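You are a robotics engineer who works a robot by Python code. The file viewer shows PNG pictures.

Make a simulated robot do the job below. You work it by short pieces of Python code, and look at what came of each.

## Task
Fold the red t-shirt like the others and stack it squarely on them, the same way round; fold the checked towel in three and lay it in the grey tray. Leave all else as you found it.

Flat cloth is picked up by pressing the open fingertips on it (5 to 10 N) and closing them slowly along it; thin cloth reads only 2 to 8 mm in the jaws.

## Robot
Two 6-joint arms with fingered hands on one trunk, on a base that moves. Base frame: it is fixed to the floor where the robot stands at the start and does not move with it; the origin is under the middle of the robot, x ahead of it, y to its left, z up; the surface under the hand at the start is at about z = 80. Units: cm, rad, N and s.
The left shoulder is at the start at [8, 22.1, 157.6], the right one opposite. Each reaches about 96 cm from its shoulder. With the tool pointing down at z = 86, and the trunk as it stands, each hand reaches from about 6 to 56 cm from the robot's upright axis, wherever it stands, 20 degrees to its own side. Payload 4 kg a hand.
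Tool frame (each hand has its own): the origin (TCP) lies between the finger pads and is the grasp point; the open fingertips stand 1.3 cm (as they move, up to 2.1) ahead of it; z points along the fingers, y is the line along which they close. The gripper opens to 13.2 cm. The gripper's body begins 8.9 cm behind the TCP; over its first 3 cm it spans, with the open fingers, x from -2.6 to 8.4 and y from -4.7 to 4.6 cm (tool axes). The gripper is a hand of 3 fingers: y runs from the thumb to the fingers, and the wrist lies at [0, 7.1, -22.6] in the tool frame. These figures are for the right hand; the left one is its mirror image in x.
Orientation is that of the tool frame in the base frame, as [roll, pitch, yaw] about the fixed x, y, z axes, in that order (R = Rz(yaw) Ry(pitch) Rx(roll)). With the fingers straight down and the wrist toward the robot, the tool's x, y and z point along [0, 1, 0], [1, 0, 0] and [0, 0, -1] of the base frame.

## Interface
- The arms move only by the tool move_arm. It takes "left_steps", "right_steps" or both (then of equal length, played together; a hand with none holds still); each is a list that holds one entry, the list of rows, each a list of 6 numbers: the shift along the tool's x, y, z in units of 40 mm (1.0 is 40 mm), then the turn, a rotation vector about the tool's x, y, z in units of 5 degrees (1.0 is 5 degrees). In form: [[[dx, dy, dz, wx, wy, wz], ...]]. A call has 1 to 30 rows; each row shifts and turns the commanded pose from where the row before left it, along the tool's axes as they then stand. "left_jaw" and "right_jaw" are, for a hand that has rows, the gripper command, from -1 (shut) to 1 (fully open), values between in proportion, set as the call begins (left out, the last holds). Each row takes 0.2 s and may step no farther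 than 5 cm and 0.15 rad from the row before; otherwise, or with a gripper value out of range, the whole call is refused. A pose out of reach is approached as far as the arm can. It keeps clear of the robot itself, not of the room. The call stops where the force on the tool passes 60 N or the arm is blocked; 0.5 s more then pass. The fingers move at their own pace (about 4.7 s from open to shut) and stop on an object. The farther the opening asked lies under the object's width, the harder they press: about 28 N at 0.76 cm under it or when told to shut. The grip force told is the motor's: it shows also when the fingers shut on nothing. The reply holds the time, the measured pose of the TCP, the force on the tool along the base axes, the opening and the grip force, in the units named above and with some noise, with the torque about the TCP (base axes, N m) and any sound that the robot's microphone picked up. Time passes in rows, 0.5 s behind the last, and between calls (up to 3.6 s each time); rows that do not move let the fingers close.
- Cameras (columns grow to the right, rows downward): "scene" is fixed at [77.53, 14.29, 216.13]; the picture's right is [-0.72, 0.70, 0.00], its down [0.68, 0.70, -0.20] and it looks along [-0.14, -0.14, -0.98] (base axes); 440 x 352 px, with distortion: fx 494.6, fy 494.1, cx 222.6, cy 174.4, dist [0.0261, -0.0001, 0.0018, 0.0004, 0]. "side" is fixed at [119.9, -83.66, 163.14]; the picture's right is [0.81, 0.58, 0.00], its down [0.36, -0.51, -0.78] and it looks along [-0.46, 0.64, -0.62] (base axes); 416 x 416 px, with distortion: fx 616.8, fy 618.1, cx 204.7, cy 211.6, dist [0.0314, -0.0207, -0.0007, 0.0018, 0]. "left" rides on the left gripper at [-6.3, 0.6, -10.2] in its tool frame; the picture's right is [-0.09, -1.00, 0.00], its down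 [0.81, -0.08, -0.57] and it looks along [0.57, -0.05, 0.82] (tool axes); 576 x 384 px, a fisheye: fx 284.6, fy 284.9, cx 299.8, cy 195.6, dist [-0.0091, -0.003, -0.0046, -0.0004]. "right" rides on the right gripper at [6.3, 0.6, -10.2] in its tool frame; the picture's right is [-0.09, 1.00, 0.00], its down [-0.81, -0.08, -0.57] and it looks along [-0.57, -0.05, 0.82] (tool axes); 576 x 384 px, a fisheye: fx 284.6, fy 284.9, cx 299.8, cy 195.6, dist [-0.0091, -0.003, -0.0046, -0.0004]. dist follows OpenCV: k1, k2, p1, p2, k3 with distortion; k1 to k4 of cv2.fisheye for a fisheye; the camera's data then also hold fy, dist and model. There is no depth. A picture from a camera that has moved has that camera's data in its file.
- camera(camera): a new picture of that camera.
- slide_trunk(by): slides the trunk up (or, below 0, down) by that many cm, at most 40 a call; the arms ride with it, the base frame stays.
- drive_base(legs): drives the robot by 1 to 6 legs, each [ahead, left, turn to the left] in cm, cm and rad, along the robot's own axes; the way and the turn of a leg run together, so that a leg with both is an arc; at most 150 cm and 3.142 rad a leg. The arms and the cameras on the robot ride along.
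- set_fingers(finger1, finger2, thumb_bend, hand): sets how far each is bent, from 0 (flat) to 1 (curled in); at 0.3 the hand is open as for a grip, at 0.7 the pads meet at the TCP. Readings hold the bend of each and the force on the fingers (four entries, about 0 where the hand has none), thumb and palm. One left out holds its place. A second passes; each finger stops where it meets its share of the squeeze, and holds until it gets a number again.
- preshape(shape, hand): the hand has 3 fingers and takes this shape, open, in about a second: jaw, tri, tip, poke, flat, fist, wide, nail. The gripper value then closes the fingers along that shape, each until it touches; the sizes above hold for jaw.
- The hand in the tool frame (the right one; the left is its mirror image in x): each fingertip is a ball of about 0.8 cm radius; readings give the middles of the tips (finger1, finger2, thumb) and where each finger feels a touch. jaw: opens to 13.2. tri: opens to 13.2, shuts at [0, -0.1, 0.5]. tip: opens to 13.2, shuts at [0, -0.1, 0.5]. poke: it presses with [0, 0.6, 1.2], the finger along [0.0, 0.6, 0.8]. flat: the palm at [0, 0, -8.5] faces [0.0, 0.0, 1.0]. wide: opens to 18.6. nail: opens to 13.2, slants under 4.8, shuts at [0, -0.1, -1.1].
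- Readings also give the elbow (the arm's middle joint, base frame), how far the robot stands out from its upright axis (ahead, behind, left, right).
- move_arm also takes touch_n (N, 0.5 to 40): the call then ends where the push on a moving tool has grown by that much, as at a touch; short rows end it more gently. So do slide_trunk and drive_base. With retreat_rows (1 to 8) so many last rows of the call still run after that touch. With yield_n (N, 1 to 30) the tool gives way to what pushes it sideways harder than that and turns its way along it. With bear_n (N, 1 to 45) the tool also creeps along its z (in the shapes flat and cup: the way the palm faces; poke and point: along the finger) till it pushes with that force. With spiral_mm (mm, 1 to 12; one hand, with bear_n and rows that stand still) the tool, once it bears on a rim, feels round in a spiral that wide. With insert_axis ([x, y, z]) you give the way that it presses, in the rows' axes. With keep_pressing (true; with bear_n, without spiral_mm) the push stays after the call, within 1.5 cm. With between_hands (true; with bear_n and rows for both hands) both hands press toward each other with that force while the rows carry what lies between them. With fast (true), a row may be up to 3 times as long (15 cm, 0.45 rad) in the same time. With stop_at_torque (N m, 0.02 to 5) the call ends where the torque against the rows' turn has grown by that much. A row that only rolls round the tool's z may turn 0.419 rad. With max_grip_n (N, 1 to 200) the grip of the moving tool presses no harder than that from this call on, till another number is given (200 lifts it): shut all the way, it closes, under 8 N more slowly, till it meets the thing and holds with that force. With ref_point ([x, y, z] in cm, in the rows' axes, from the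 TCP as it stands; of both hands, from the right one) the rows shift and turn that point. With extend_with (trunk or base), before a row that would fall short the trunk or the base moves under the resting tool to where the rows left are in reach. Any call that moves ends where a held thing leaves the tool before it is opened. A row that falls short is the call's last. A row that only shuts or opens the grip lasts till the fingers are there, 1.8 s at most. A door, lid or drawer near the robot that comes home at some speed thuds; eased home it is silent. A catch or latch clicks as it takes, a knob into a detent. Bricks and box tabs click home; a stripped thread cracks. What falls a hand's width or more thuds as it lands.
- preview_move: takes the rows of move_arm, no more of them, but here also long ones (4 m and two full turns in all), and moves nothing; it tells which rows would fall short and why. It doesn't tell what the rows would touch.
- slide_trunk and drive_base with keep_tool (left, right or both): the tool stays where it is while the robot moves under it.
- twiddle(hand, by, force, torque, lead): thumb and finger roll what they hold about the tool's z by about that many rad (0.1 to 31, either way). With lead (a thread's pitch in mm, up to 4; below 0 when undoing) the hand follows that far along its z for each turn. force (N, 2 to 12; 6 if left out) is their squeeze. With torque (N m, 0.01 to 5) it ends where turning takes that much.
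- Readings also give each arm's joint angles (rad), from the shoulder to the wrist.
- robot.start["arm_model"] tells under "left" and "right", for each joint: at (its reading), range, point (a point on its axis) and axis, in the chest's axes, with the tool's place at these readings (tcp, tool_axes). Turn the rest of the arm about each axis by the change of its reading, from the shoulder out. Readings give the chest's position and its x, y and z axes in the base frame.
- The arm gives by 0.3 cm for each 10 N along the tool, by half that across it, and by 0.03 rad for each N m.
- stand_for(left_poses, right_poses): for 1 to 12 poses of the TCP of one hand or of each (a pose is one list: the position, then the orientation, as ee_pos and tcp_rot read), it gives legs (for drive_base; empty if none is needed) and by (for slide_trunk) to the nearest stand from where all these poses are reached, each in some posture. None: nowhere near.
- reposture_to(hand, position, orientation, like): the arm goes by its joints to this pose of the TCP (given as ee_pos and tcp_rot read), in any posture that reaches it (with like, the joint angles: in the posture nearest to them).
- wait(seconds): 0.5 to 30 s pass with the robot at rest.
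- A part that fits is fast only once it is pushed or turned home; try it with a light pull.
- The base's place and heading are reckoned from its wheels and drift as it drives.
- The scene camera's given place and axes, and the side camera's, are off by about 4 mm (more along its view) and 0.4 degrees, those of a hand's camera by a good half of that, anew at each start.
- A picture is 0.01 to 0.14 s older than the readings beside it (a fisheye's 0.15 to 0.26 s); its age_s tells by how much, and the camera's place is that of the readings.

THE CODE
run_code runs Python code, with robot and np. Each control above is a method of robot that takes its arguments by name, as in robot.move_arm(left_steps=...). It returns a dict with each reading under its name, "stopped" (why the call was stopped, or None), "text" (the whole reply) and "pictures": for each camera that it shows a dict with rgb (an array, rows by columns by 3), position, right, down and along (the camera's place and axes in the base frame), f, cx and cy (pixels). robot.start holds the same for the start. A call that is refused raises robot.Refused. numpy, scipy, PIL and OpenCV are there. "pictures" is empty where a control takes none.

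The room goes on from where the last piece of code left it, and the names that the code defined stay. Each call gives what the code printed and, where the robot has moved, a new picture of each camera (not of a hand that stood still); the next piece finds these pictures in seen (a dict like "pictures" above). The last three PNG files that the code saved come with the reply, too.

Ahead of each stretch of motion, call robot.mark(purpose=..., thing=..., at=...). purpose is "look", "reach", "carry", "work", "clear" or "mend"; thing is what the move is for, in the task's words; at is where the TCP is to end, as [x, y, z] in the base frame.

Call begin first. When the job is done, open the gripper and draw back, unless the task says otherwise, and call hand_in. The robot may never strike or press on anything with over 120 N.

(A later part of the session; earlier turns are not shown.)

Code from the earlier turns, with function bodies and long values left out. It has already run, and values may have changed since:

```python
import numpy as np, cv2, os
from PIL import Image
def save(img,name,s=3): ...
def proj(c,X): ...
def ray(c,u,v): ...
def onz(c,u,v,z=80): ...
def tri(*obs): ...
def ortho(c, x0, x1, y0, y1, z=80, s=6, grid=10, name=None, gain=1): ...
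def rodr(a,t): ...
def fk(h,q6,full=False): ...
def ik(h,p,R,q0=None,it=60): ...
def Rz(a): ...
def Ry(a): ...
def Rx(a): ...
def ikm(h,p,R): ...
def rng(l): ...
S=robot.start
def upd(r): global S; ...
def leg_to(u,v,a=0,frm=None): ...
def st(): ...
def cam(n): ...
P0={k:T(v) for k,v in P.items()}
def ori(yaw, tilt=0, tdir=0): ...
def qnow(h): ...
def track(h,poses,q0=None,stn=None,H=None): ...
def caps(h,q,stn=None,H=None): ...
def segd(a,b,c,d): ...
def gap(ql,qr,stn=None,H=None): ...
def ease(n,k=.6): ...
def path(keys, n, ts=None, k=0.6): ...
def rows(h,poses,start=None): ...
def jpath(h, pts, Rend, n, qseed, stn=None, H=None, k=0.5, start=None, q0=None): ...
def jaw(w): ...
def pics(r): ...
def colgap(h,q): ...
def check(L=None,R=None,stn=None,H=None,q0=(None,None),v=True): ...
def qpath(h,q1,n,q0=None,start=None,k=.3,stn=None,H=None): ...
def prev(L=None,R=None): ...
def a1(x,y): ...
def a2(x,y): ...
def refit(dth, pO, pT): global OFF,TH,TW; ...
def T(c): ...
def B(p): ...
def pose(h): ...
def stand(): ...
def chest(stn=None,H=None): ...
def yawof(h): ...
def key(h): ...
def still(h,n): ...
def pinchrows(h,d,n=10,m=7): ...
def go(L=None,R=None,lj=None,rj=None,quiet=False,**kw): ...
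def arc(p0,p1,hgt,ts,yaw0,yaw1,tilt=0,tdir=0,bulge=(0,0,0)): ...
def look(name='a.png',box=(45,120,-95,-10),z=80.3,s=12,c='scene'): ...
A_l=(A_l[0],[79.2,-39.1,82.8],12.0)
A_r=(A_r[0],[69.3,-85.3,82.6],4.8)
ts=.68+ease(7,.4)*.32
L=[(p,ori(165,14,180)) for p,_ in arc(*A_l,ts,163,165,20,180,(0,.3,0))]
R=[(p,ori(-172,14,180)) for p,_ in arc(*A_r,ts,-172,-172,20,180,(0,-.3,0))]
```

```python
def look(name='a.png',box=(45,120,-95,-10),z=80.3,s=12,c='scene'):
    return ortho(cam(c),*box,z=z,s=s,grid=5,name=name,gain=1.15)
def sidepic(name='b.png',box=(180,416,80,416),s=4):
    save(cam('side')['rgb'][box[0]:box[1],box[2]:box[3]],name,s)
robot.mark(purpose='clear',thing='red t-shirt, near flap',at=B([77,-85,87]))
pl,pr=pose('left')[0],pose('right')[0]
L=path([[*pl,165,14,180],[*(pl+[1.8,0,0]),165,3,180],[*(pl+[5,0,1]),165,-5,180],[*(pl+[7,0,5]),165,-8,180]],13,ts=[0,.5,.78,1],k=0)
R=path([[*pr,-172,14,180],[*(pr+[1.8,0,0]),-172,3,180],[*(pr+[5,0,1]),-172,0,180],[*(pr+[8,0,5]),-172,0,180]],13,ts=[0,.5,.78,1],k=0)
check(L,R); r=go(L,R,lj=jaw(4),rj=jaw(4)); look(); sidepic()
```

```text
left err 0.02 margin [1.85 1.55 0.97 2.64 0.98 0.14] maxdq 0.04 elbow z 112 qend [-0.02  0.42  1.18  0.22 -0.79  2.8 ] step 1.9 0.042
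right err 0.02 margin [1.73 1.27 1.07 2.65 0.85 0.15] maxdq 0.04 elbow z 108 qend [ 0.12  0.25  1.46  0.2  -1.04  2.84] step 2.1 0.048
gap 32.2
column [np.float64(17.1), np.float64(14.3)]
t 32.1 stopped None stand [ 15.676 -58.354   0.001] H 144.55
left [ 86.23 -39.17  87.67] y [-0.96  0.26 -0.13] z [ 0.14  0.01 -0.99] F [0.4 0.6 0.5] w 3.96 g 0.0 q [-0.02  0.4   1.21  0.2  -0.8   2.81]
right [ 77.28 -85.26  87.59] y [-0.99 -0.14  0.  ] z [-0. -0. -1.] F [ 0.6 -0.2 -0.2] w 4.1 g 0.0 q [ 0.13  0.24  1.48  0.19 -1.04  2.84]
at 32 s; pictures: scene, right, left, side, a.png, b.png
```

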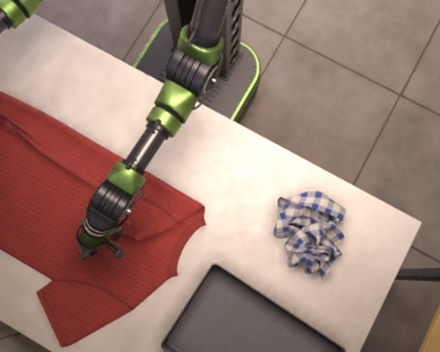

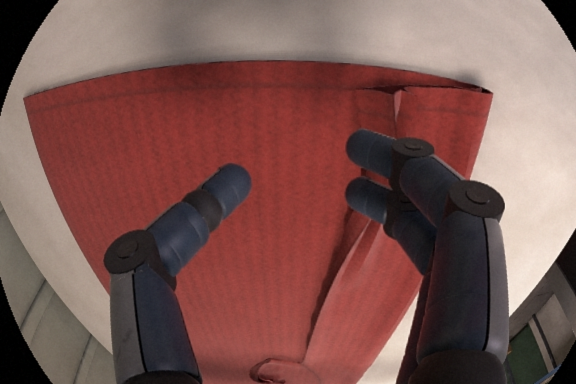

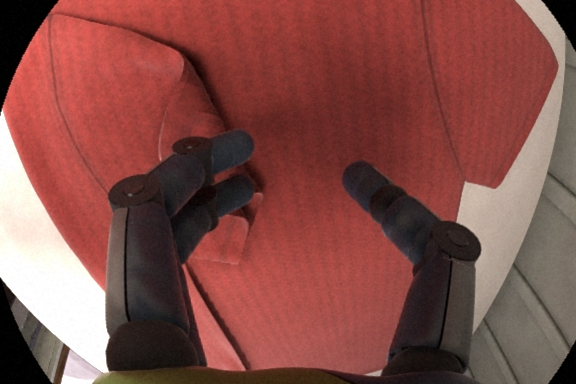

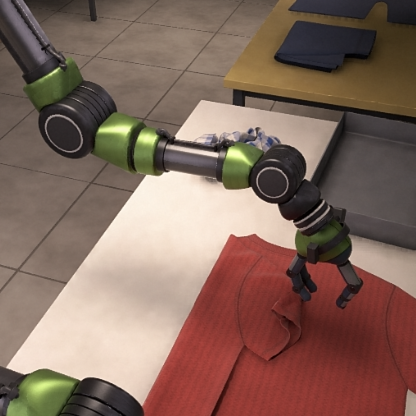

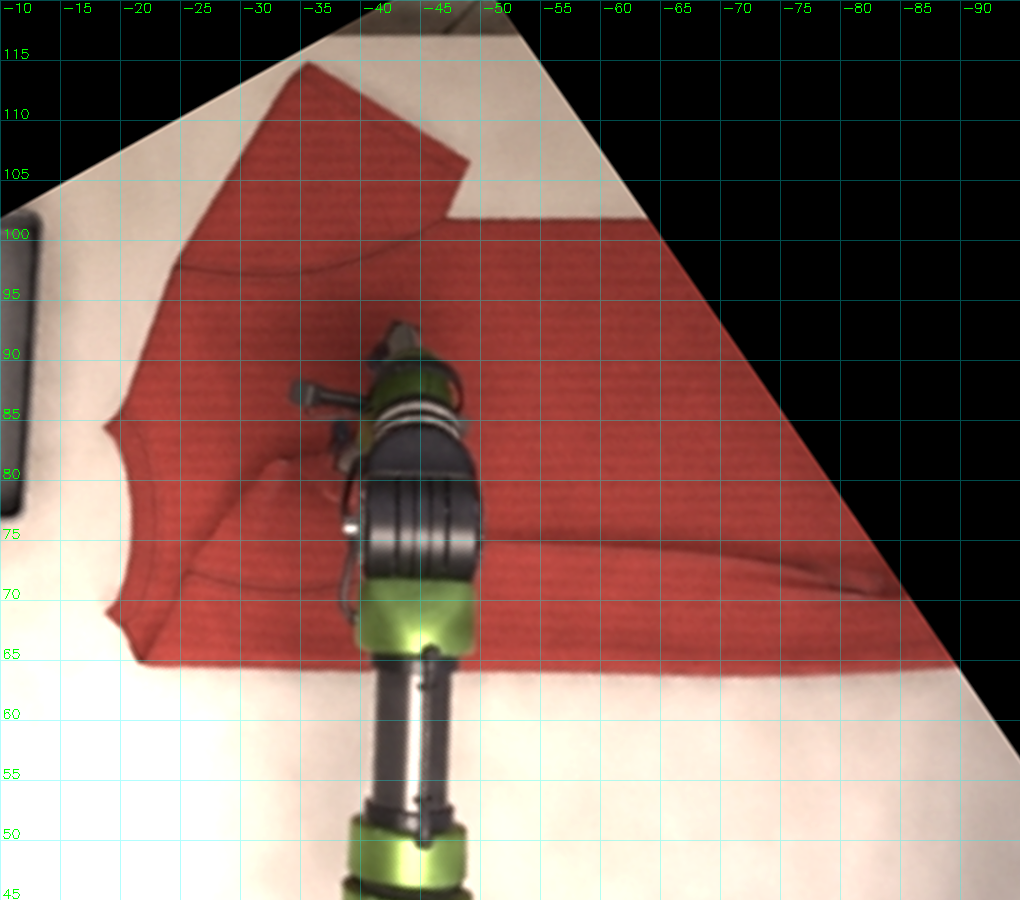

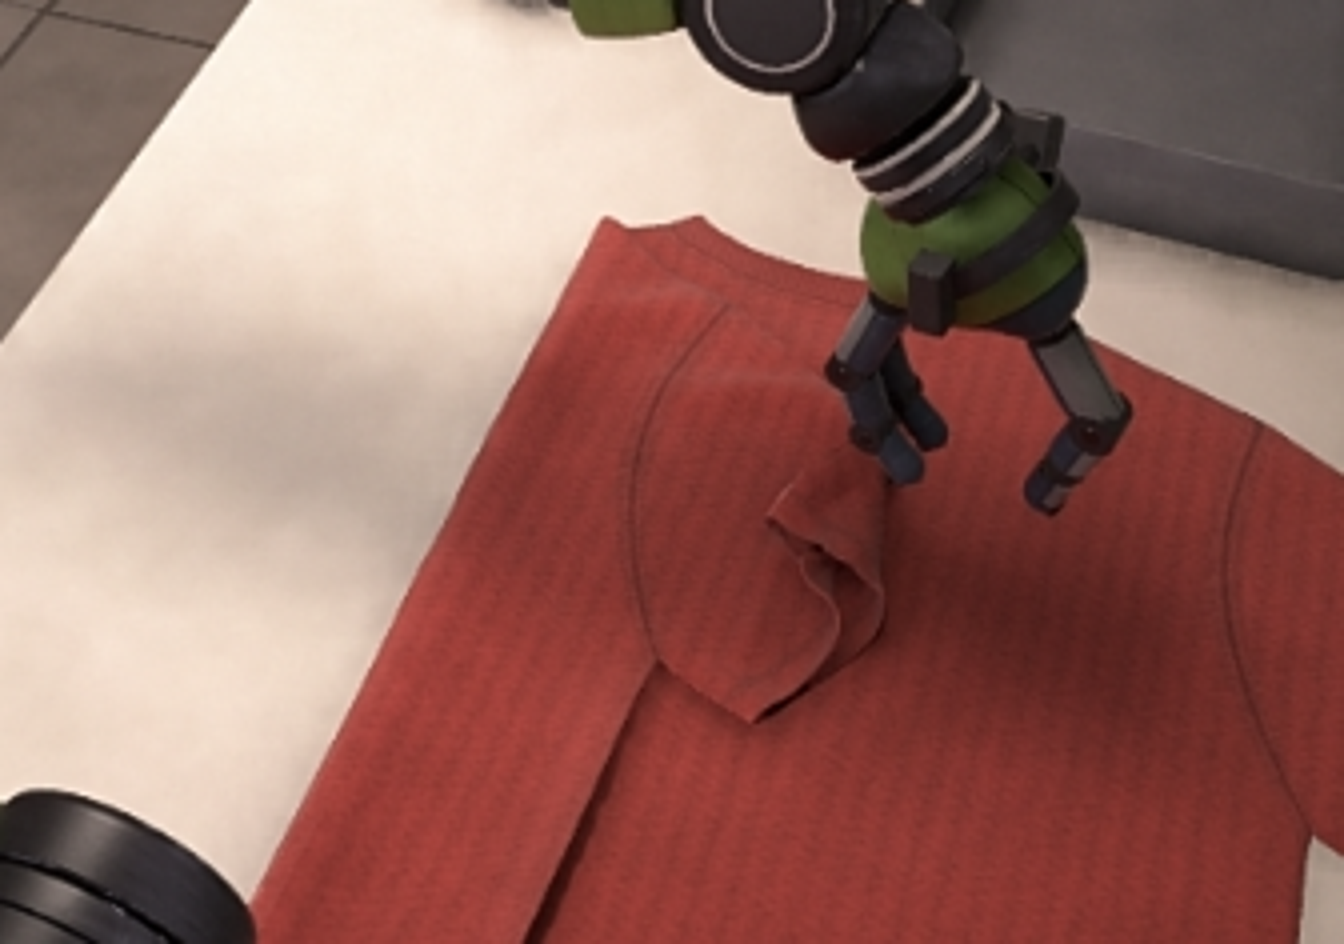

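```python
P6={k:T(v) for k,v in seen.items()}
save(P6['right']['rgb'][50:384,220:520],'a.png',3.2)
save(P6['left']['rgb'][0:330,30:330],'b.png',3.2)
a=ortho(P6['right'],58,108,-95,-60,z=80.8,s=16,grid=5,gain=1.3);b=ortho(P6['left'],58,108,-60,-25,z=81,s=16,grid=5,gain=1.3)
Image.fromarray(np.hstack([b,a])).save('c.png')
```

```text
at 32 s; pictures: a.png, b.png, c.png
```

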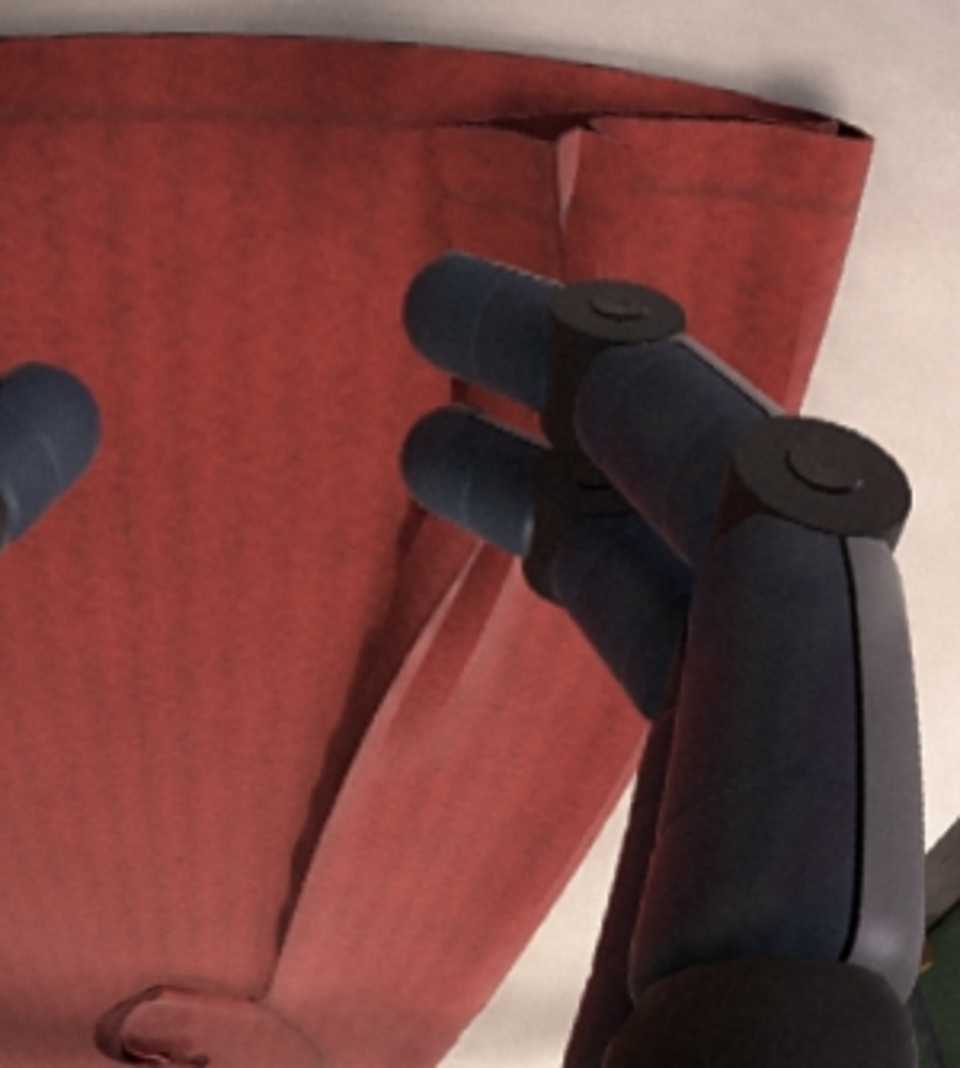

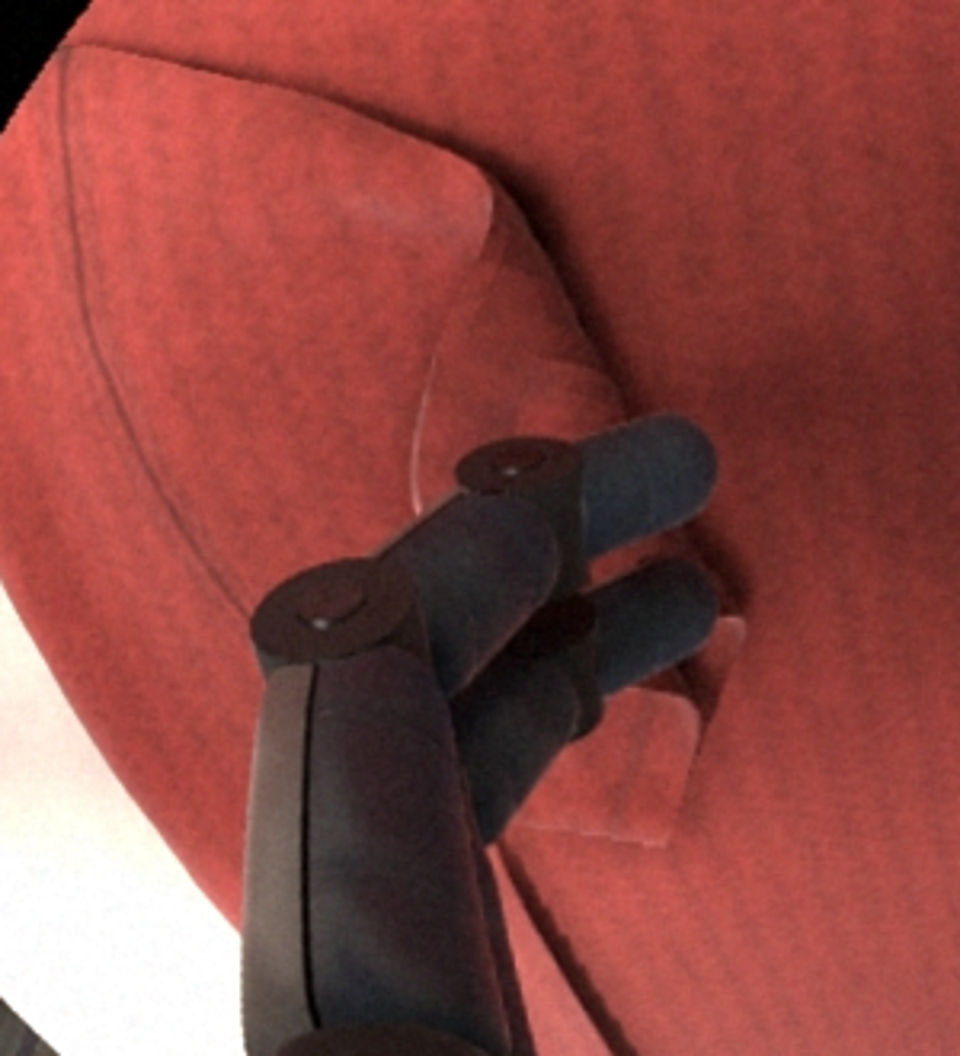

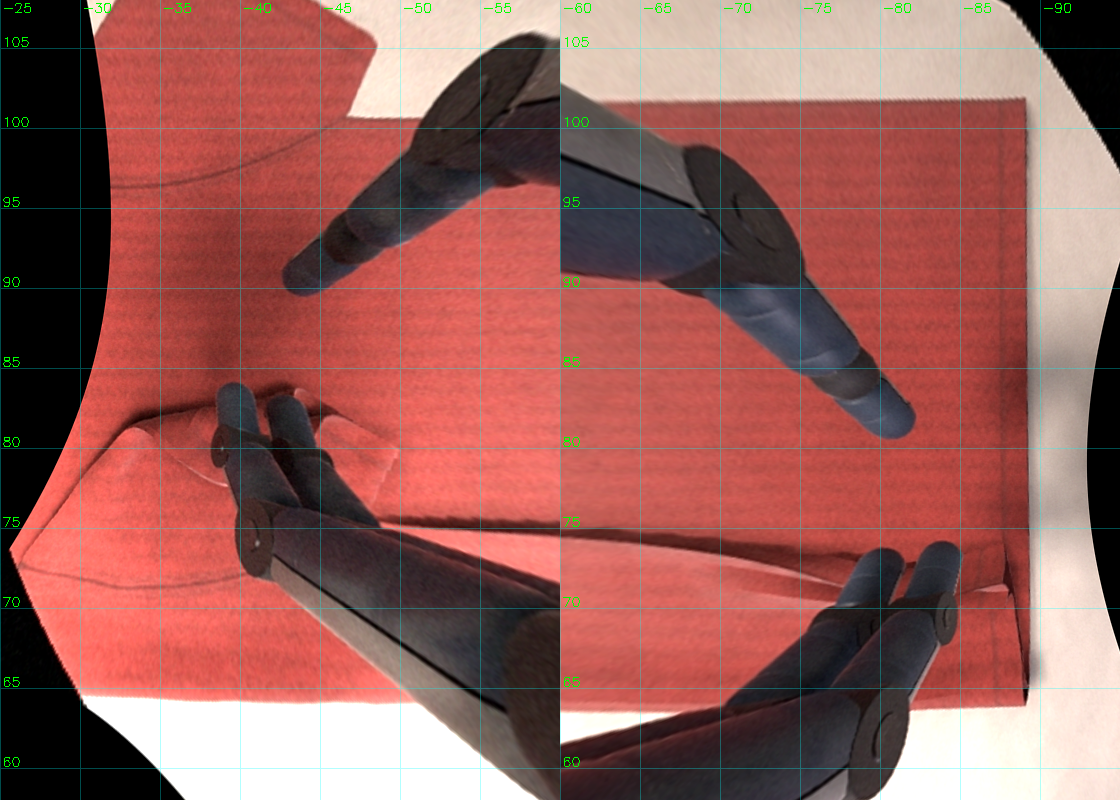

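```python
print(tri((P6['side'],271.4,309.4),(P6['right'],284,380.5)))
for z in (81,81.5,82,82.5): print(onz(P6['side'],271.4,309.4,z).round(1),onz(P6['side'],80+880/4,180+590/4,z).round(1))
print(tri((P6['side'],80+755/4-.4,180+722/4-.4),(P6['left'],30+668/3.2-.35,845/3.2-.35)))
print(tri((P6['side'],80+657/4-.4,180+660/4-.4),(P6['right'],220+266/3.2-.35,50+998/3.2-.35)))
print(tri((P6['side'],80+727/4-.4,180+307/4-.4),(P6['left'],30+68/3.2-.35,45/3.2-.35)))
save(P6['right']['rgb'][340:384,235:335],'a.png',10)
```

```text
(array([ 77.99, -39.05,  81.21]), array([0.04, 0.04]))
[ 77.9 -38.9  81. ] [ 83.6 -41.3  81. ]
[ 78.  -39.3  81.5] [ 83.7 -41.7  81.5]
[ 78.1 -39.8  82. ] [ 83.7 -42.2  82. ]
[ 78.2 -40.2  82.5] [ 83.8 -42.6  82.5]
(array([ 80.14, -49.85,  81.08]), array([0.1, 0.1]))
(array([ 75.25, -47.59,  80.43]), array([0.17, 0.17]))
(array([ 72.66, -26.13,  80.99]), array([0.12, 0.12]))
at 32 s; pictures: a.png
```

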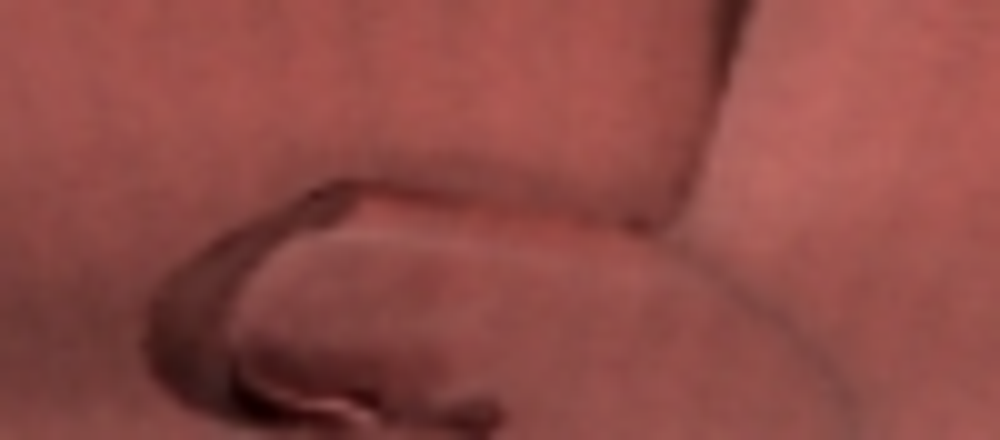

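```python
def tipkey(c,yaw,tilt,tdir,off=(0,2.82,.5)):
    R=ori(yaw,tilt,tdir); return [*(np.array(c)-R@np.array(off)),yaw,tilt,tdir]
pl,pr=pose('left')[0],pose('right')[0]
kl=[[*pl,165,8,-15],tipkey([77.2,-39.4,84],165,16,-15),tipkey([76.8,-39.4,81.8],165,18,-15),tipkey([82,-38.3,81.8],165,20,-15),tipkey([88.5,-36.8,81.75],165,24,-15),tipkey([90,-36.5,85],165,24,-15)]
kr=[[*pr,-172,0,8],tipkey([69,-84,84],-172,12,8),tipkey([68.6,-84,81.8],-172,14,8),tipkey([72,-84,81.8],-172,14,8),tipkey([76.5,-84,81.7],-172,14,8),tipkey([78,-84,85],-172,12,8)]
ts=[0,.2,.32,.58,.87,1]
L=path(kl,22,ts,k=0);R=path(kr,22,ts,k=0); check(L,R)
robot.mark(purpose='mend',thing='red t-shirt, curled sleeve tip and hem edge',at=B(L[-1][0]))
r=go(L,R); look(); sidepic()
```

```text
left err 0.02 margin [1.81 1.29 0.83 1.98 1.23 0.23] maxdq 0.08 elbow z 108 qend [ 0.06  0.48  0.94  0.75 -0.43  2.3 ] step 2.3 0.063
right err 0.01 margin [1.73 1.1  0.89 2.5  1.03 0.18] maxdq 0.08 elbow z 107 qend [ 0.11  0.22  1.4   0.28 -0.75  2.78] step 2.0 0.067
gap 32.2
column [np.float64(14.2), np.float64(12.3)]
t 37.7 stopped None stand [ 15.676 -58.354   0.001] H 144.55
left [ 92.27 -37.11  86.61] y [-0.88  0.24 -0.4 ] z [ 0.39 -0.11 -0.91] F [0.7 0.3 0.6] w 3.96 g 0.1 q [ 0.06  0.47  0.98  0.72 -0.45  2.33]
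right [ 80.57 -83.61  86.15] y [-0.97 -0.14 -0.21] z [ 0.21  0.03 -0.98] F [-0.1  0.1  0.5] w 4.1 g 0.1 q [ 0.11  0.2   1.43  0.29 -0.75  2.78]
at 38 s; pictures: scene, right, left, side, a.png, b.png
```

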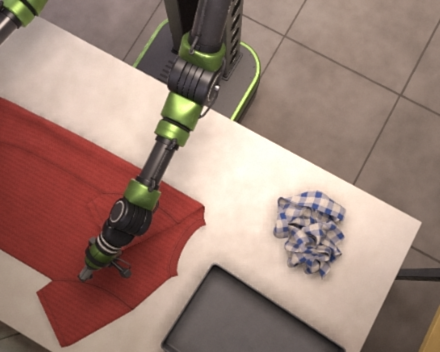

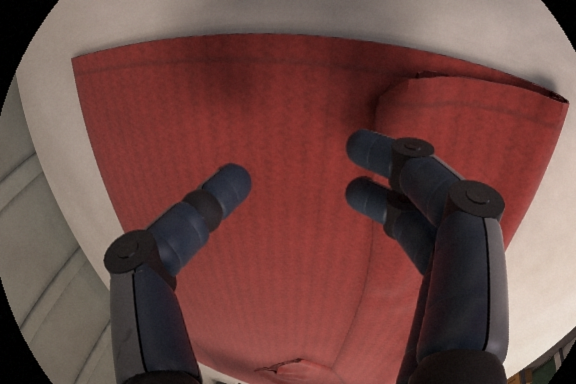

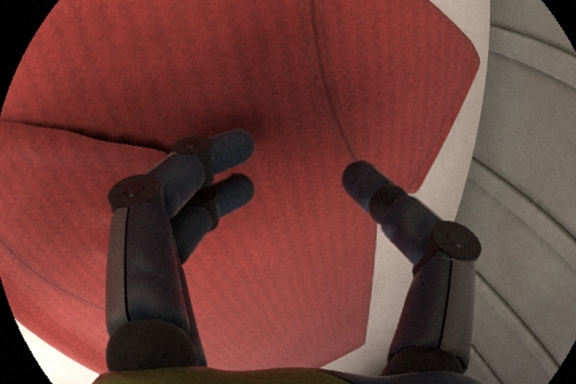

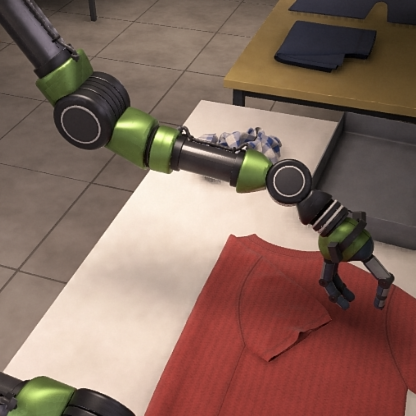

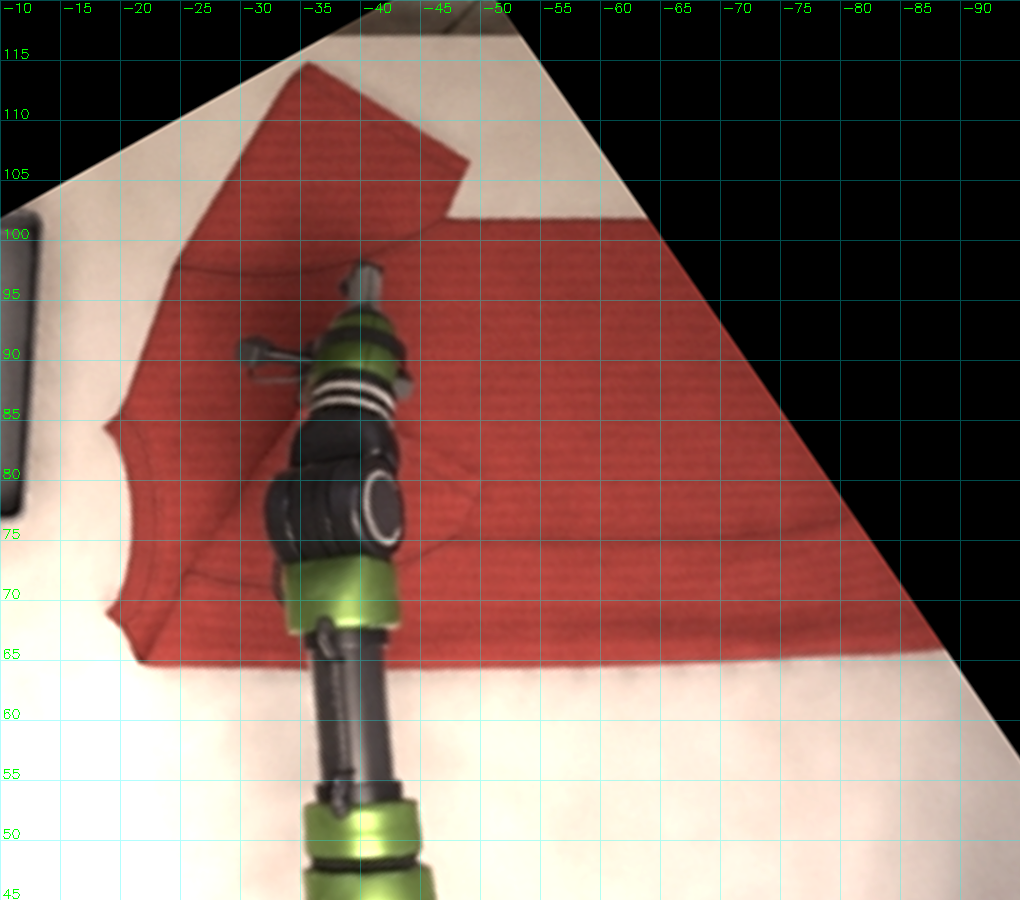

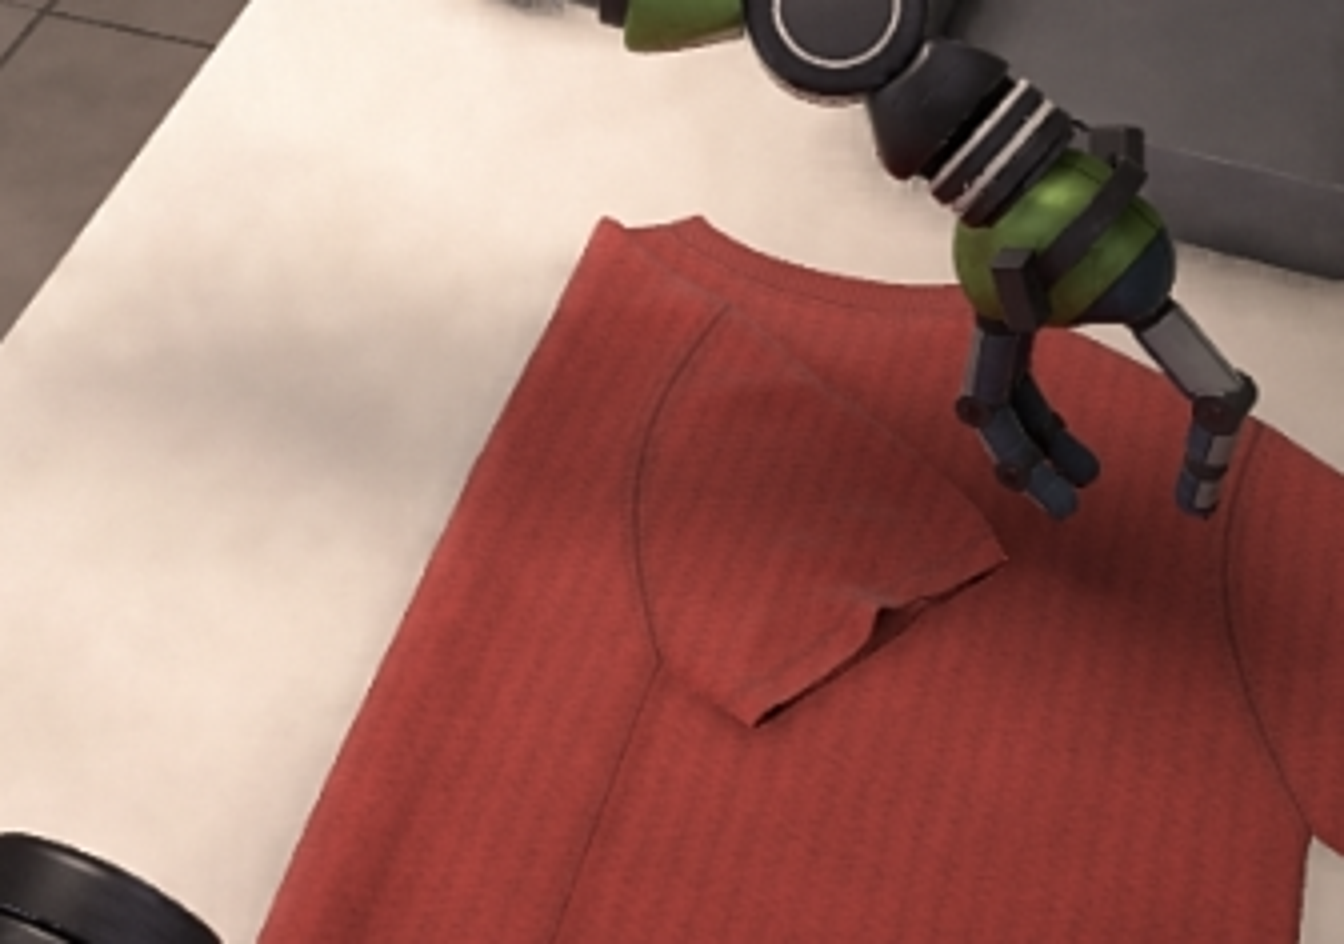

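```python
c=P0['left']
print([onz(c,x/2,y/2,0).round(1) for x,y in [(432,436),(455,490),(481,543)]])
for stn,H in (((33,-58.5,0),132),((34,-58.5,0),134),((31,-58.5,0),128)):
    L=path([[111.6,-37,81.5,168],[91,-37,95,168,8,0],[73,-37,83,165,14,0],[62,-37,83,163,0,0]],24);R=path([[99.9,-85.5,81.5,-172],[91,-85.5,87,-172,8,0],[85,-85.5,82.5,-172,14,0],[78,-85.5,84,-172,0,0]],24)
    check(L,R,stn=stn,H=H,q0=(np.array([0,.8,.7,.2,-1,2.8]),qnow('right')))
ortho(T(seen['right']),58,108,-95,-60,z=80.6,s=18,grid=5,gain=1.5,name='a.png')
```

```text
[array([122.8,  92.1,  -0. ]), array([123.5, 111. ,   0. ]), array([123.7, 133.4,   0. ])]
left err 0.01 margin [1.77 0.5  0.07 2.59 0.53 0.05] maxdq 0.14 elbow z 94 qend [ 0.09 -0.66  2.5   0.27 -1.2   2.74] step 3.6 0.052
right err 0.02 margin [1.66 0.97 0.38 2.58 0.63 0.12] maxdq 0.06 elbow z 94 qend [ 0.2  -0.15  2.19  0.22 -1.38  2.83] step 1.7 0.038
gap 31.8
column [np.float64(1.9), np.float64(9.0)]
left err 0.01 margin [1.77 0.45 0.11 2.57 0.58 0.06] maxdq 0.14 elbow z 96 qend [ 0.1  -0.7   2.46  0.28 -1.12  2.7 ] step 3.6 0.052
right err 0.02 margin [1.66 0.93 0.4  2.56 0.69 0.13] maxdq 0.06 elbow z 96 qend [ 0.21 -0.2   2.17  0.23 -1.32  2.81] step 1.7 0.038
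gap 31.6
column [np.float64(1.6), np.float64(7.6)]
left err 0.11 margin [1.78 0.6  0.   2.62 0.44 0.03] maxdq 0.14 elbow z 90 qend [ 0.08 -0.55  2.57  0.25 -1.37  2.79] step 3.6 0.052
right err 0.02 margin [1.68 1.06 0.35 2.61 0.51 0.1 ] maxdq 0.06 elbow z 90 qend [ 0.19 -0.05  2.22  0.21 -1.5   2.87] step 1.7 0.038
gap 32.1
column [np.float64(2.4), np.float64(11.8)]
at 38 s; pictures: a.png
```

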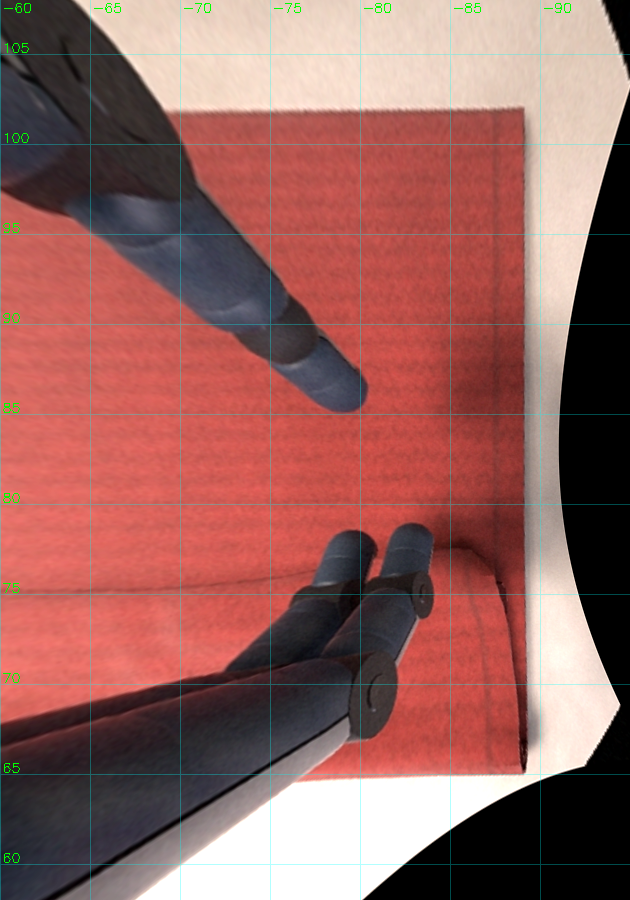

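```python
robot.mark(purpose='reach',thing='red t-shirt, far sleeve and hem corner',at=B([111.6,-37,81.6]))
r=upd(robot.drive_base(legs=[leg_to(33,-58.5,0)])); print(r['stopped'],r['time_s'])
r=upd(robot.slide_trunk(by=-12.5,keep_tool='both')); st()
cl,cr=cam('left'),cam('right')
a=ortho(cr,80,125,-95,-60,z=80.3,s=16,grid=5,gain=1.3);b=ortho(cl,80,125,-60,-25,z=80.3,s=16,grid=5,gain=1.3)
Image.fromarray(np.hstack([b,a])).save('c.png')
```

```text
None 40.2
t 42.6 stopped None stand [ 33.013 -58.716  -0.006] H 132.11
left [110.18 -37.71  86.76] y [-0.88  0.24 -0.41] z [ 0.39 -0.11 -0.91] F [0.2 0.4 0.5] w 3.96 g 0.0 q [ 0.06  0.44  1.38  0.42 -0.78  2.69]
right [ 98.35 -84.21  86.23] y [-0.97 -0.13 -0.21] z [ 0.21  0.03 -0.98] F [0.  0.  0.1] w 4.1 g 0.2 q [ 0.11  0.24  1.74  0.22 -1.1   2.88]
at 43 s; pictures: scene, right, left, side, c.png
```

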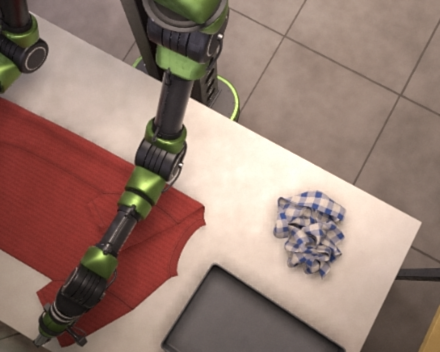

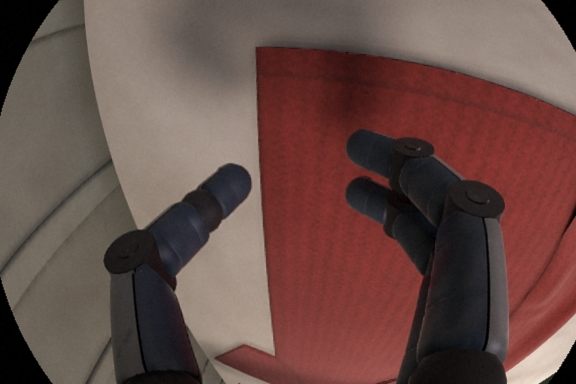

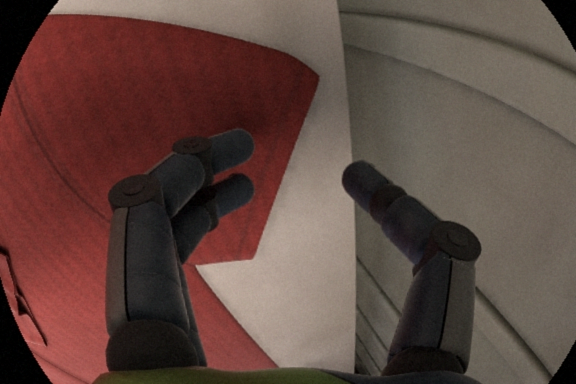

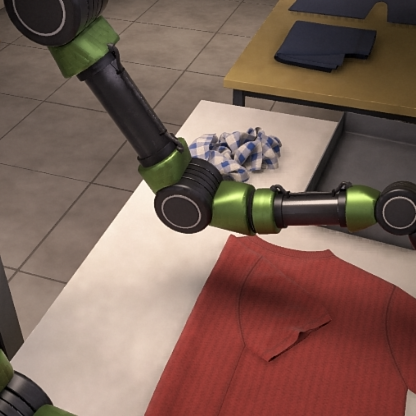

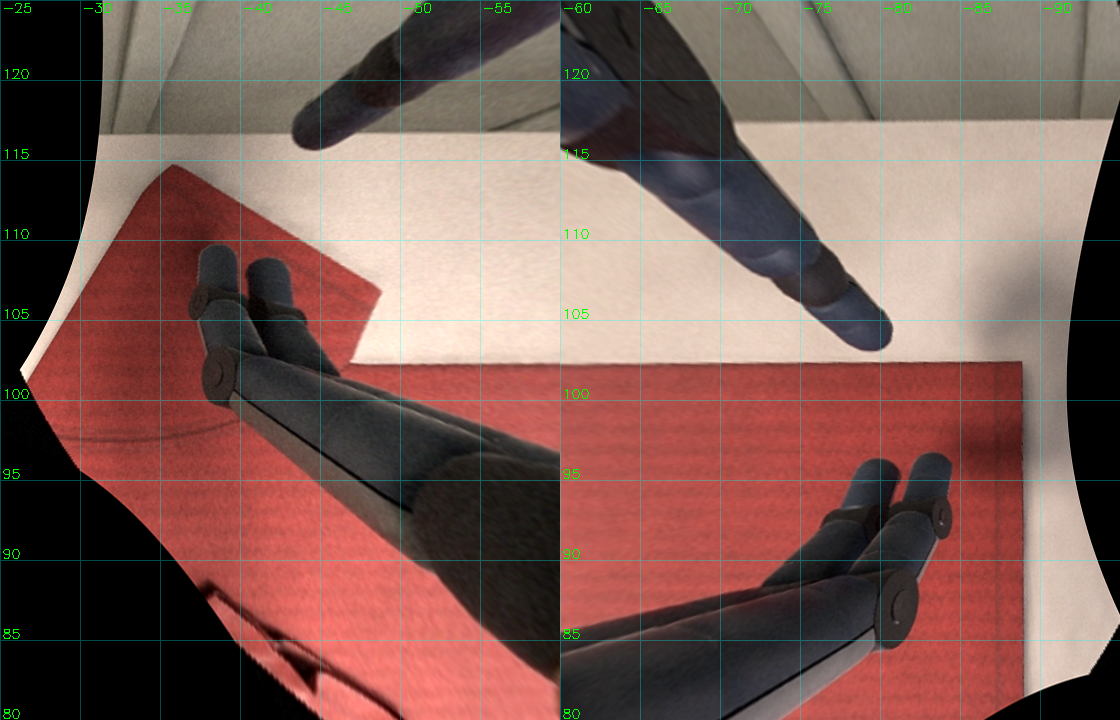

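```python
pl,pr=pose('left')[0],pose('right')[0]
L=path([[*pl,165,24,-15],[111.5,-37.4,82.0,168,0,-15]],7); R=path([[*pr,-172,12,8],[100.4,-85.6,82.0,-172,0,8]],7)
check(L,R); r=go(L,R,lj=jaw(3.4),rj=jaw(3.4),quiet=True)
r=go(still('left',5),still('right',5),bear_n=7)
robot.mark(purpose='work',thing='red t-shirt, fold the far side in',at=B([75,-37.3,83]))
r=go(pinchrows('left',1.7,9,6),pinchrows('right',1.5,9,6),lj=-1,rj=-1,bear_n=7)
print(S['left_fingertips'],S['right_fingertips'])
```

```text
left err 0.0 margin [1.81 1.38 0.76 2.47 1.11 0.14] maxdq 0.11 elbow z 101 qend [ 0.01  0.78  0.79  0.18 -0.9   2.86] step 0.9 0.08
right err 0.01 margin [1.76 1.42 0.87 2.64 0.85 0.12] maxdq 0.06 elbow z 97 qend [ 0.11  0.42  1.42  0.18 -1.16  2.88] step 0.9 0.04
gap 32.2
column [np.float64(18.1), np.float64(16.0)]
t 46.3 stopped None stand [ 33.01  -58.726  -0.006] H 132.13
left [111.59 -37.41  81.52] y [-0.98  0.21 -0.  ] z [ 0. -0. -1.] F [-0.7 -0.4  8.3] w 3.29 g 0.0 q [ 0.01  0.77  0.8   0.18 -0.89  2.86]
right [100.39 -85.55  81.57] y [-0.99 -0.14  0.  ] z [-0. -0. -1.] F [-0.6 -0.2  8.5] w 3.41 g 0.1 q [ 0.11  0.41  1.42  0.17 -1.15  2.88]
t 48.7 stopped None stand [ 33.013 -58.716  -0.006] H 132.12
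left [110.01 -37.1   81.48] y [-0.98  0.21 -0.  ] z [ 0. -0. -1.] F [-0.7 -0.4  6.5] w 0.0 g 28.1 q [ 0.02  0.7   0.93  0.18 -0.95  2.86]
right [ 98.95 -85.75  81.57] y [-0.99 -0.14 -0.  ] z [ 0.  0. -1.] F [0.1 0.7 6. ] w 0.0 g 27.7 q [ 0.12  0.37  1.48  0.18 -1.17  2.87]
[[-1.2, 0.44, 0.41], [1.16, 0.55, 0.52], [-0.03, -0.73, 0.38]] [[1.22, 0.69, 0.53], [-1.18, 0.36, 0.51], [-0.04, -0.65, 0.47]]
at 49 s; pictures: scene, right, left, side
```

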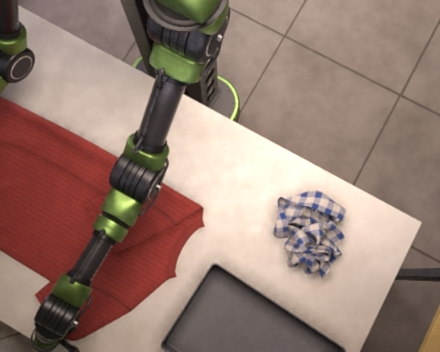

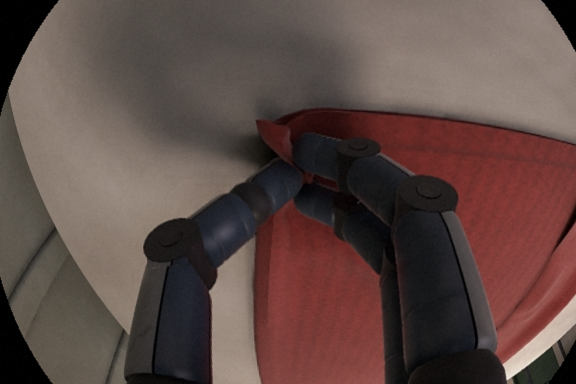

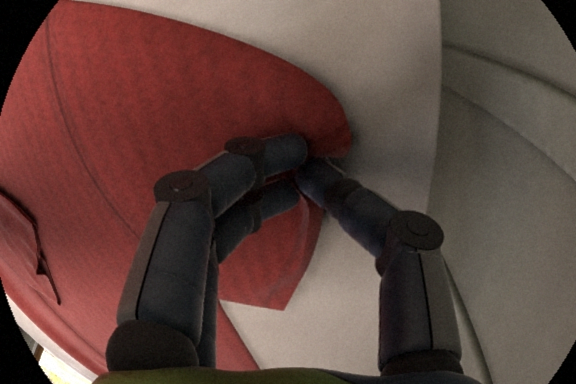

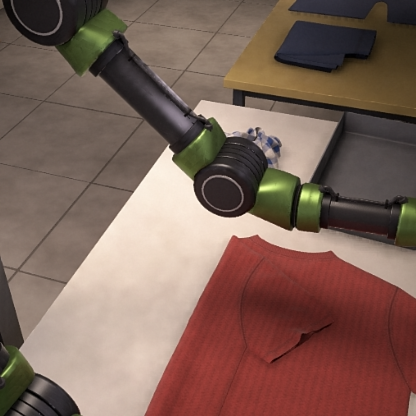

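```python
save(np.clip(seen['left']['rgb'][70:320,190:420]*2.0,0,255).astype(np.uint8),'a.png',4)
save(np.clip(seen['right']['rgb'][70:320,190:420]*1.8,0,255).astype(np.uint8),'b.png',4)
look('c.png')
```

```text
at 49 s; pictures: a.png, b.png, c.png
```

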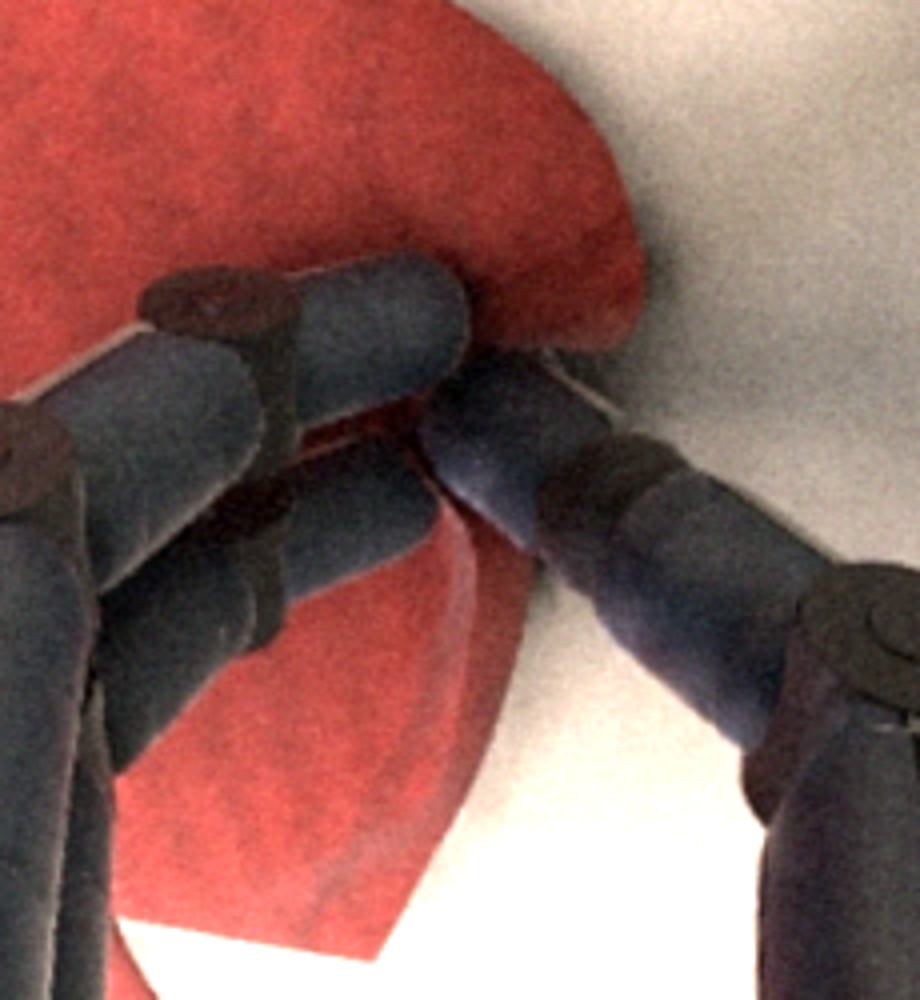

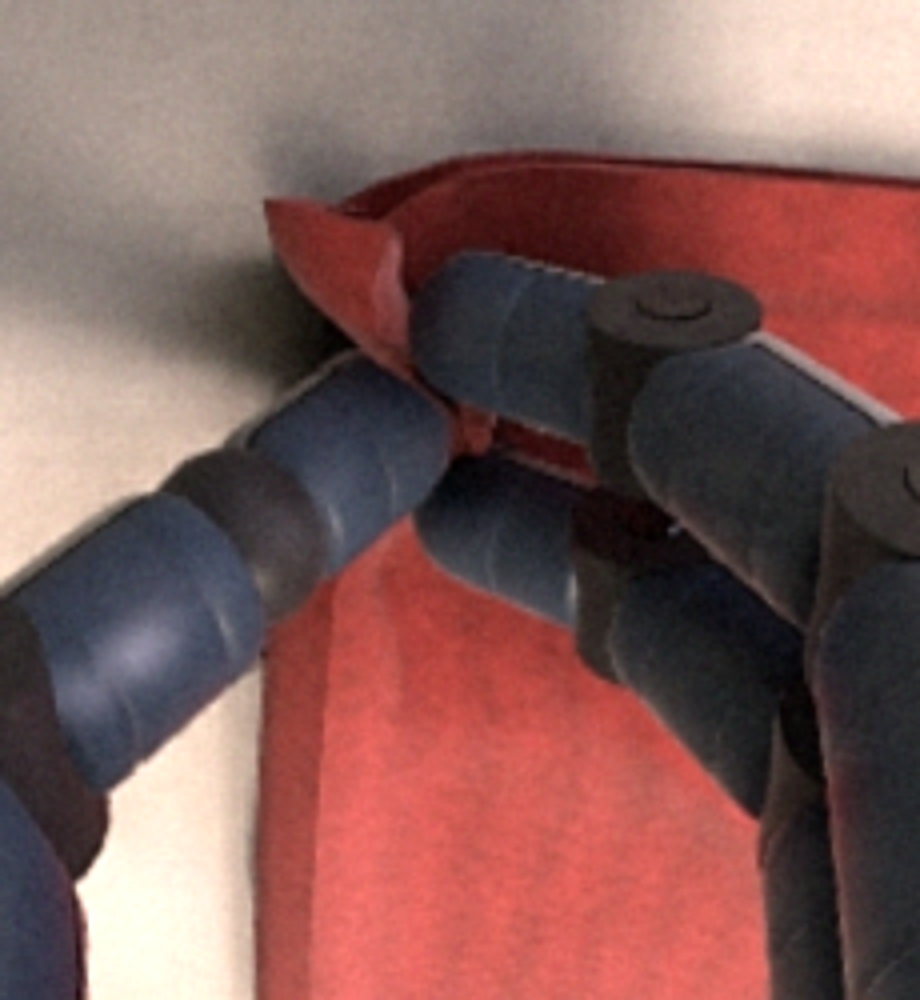

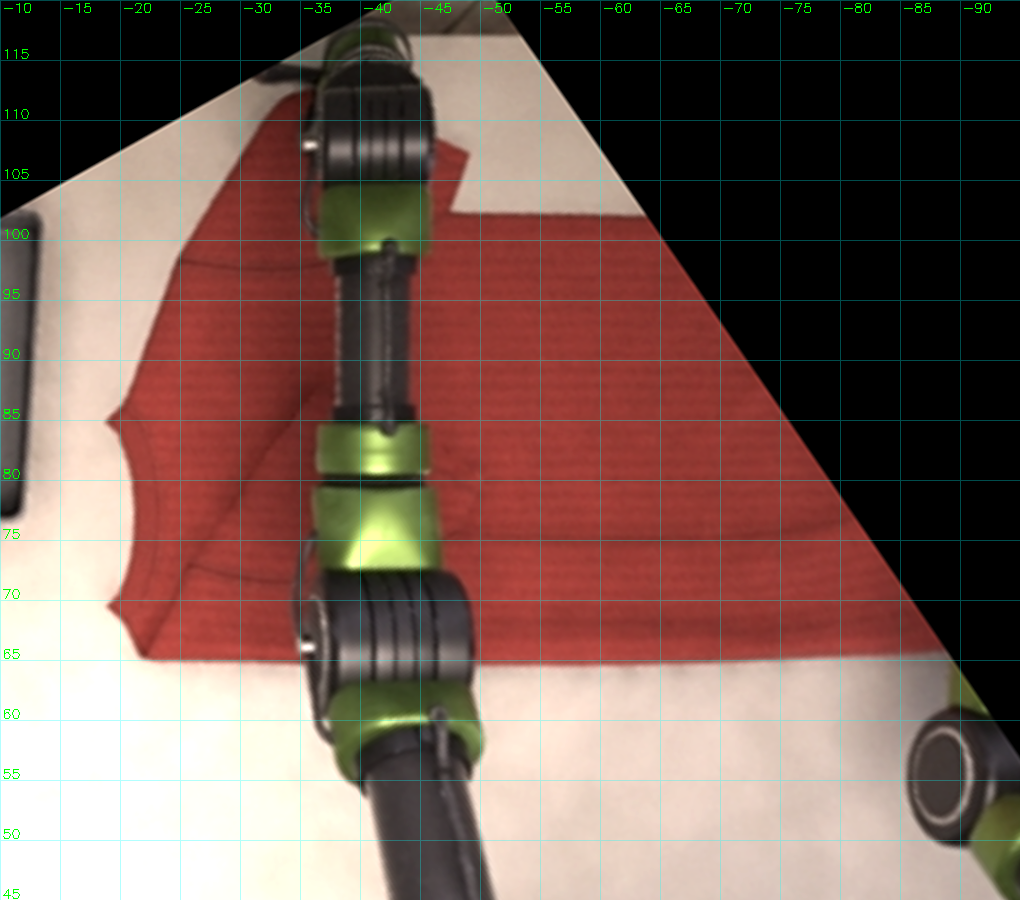

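```python
B_l=(pose('left')[0],[75.3,-37.3,83.2],11.0); B_r=(pose('right')[0],[87.2,-85.7,82.6],3.8)
ts=ease(11,.4)*.5
L=arc(*B_l,ts,168,165,16,0,(0,.3,0));R=arc(*B_r,ts,-172,-172,16,0,(0,-.3,0))
check(L,R); r=go(L,R); look(); sidepic()
```

```text
left err 0.01 margin [1.83 1.38 0.56 2.69 0.59 0.09] maxdq 0.13 elbow z 97 qend [ 0.03  0.23  2.    0.18 -1.42  2.91] step 2.6 0.016
right err 0.01 margin [1.72 1.32 0.72 2.65 0.79 0.13] maxdq 0.05 elbow z 96 qend [ 0.14  0.17  1.85  0.21 -1.21  2.86] step 0.9 0.016
gap 32.2
column [np.float64(15.4), np.float64(14.9)]
t 52.3 stopped None stand [ 33.013 -58.716  -0.006] H 132.12
left [ 92.54 -36.87  93.08] y [-0.96  0.23 -0.13] z [ 0.13  0.   -0.99] F [0.8 0.2 0.4] w 0.0 g 28.5 q [ 0.03  0.22  2.02  0.17 -1.43  2.91]
right [ 92.91 -86.07  85.64] y [-0.98 -0.14 -0.13] z [ 0.13 -0.   -0.99] F [0.2 0.  0.4] w 0.0 g 28.3 q [ 0.15  0.16  1.87  0.21 -1.22  2.85]
at 52 s; pictures: scene, right, left, side, a.png, b.png
```

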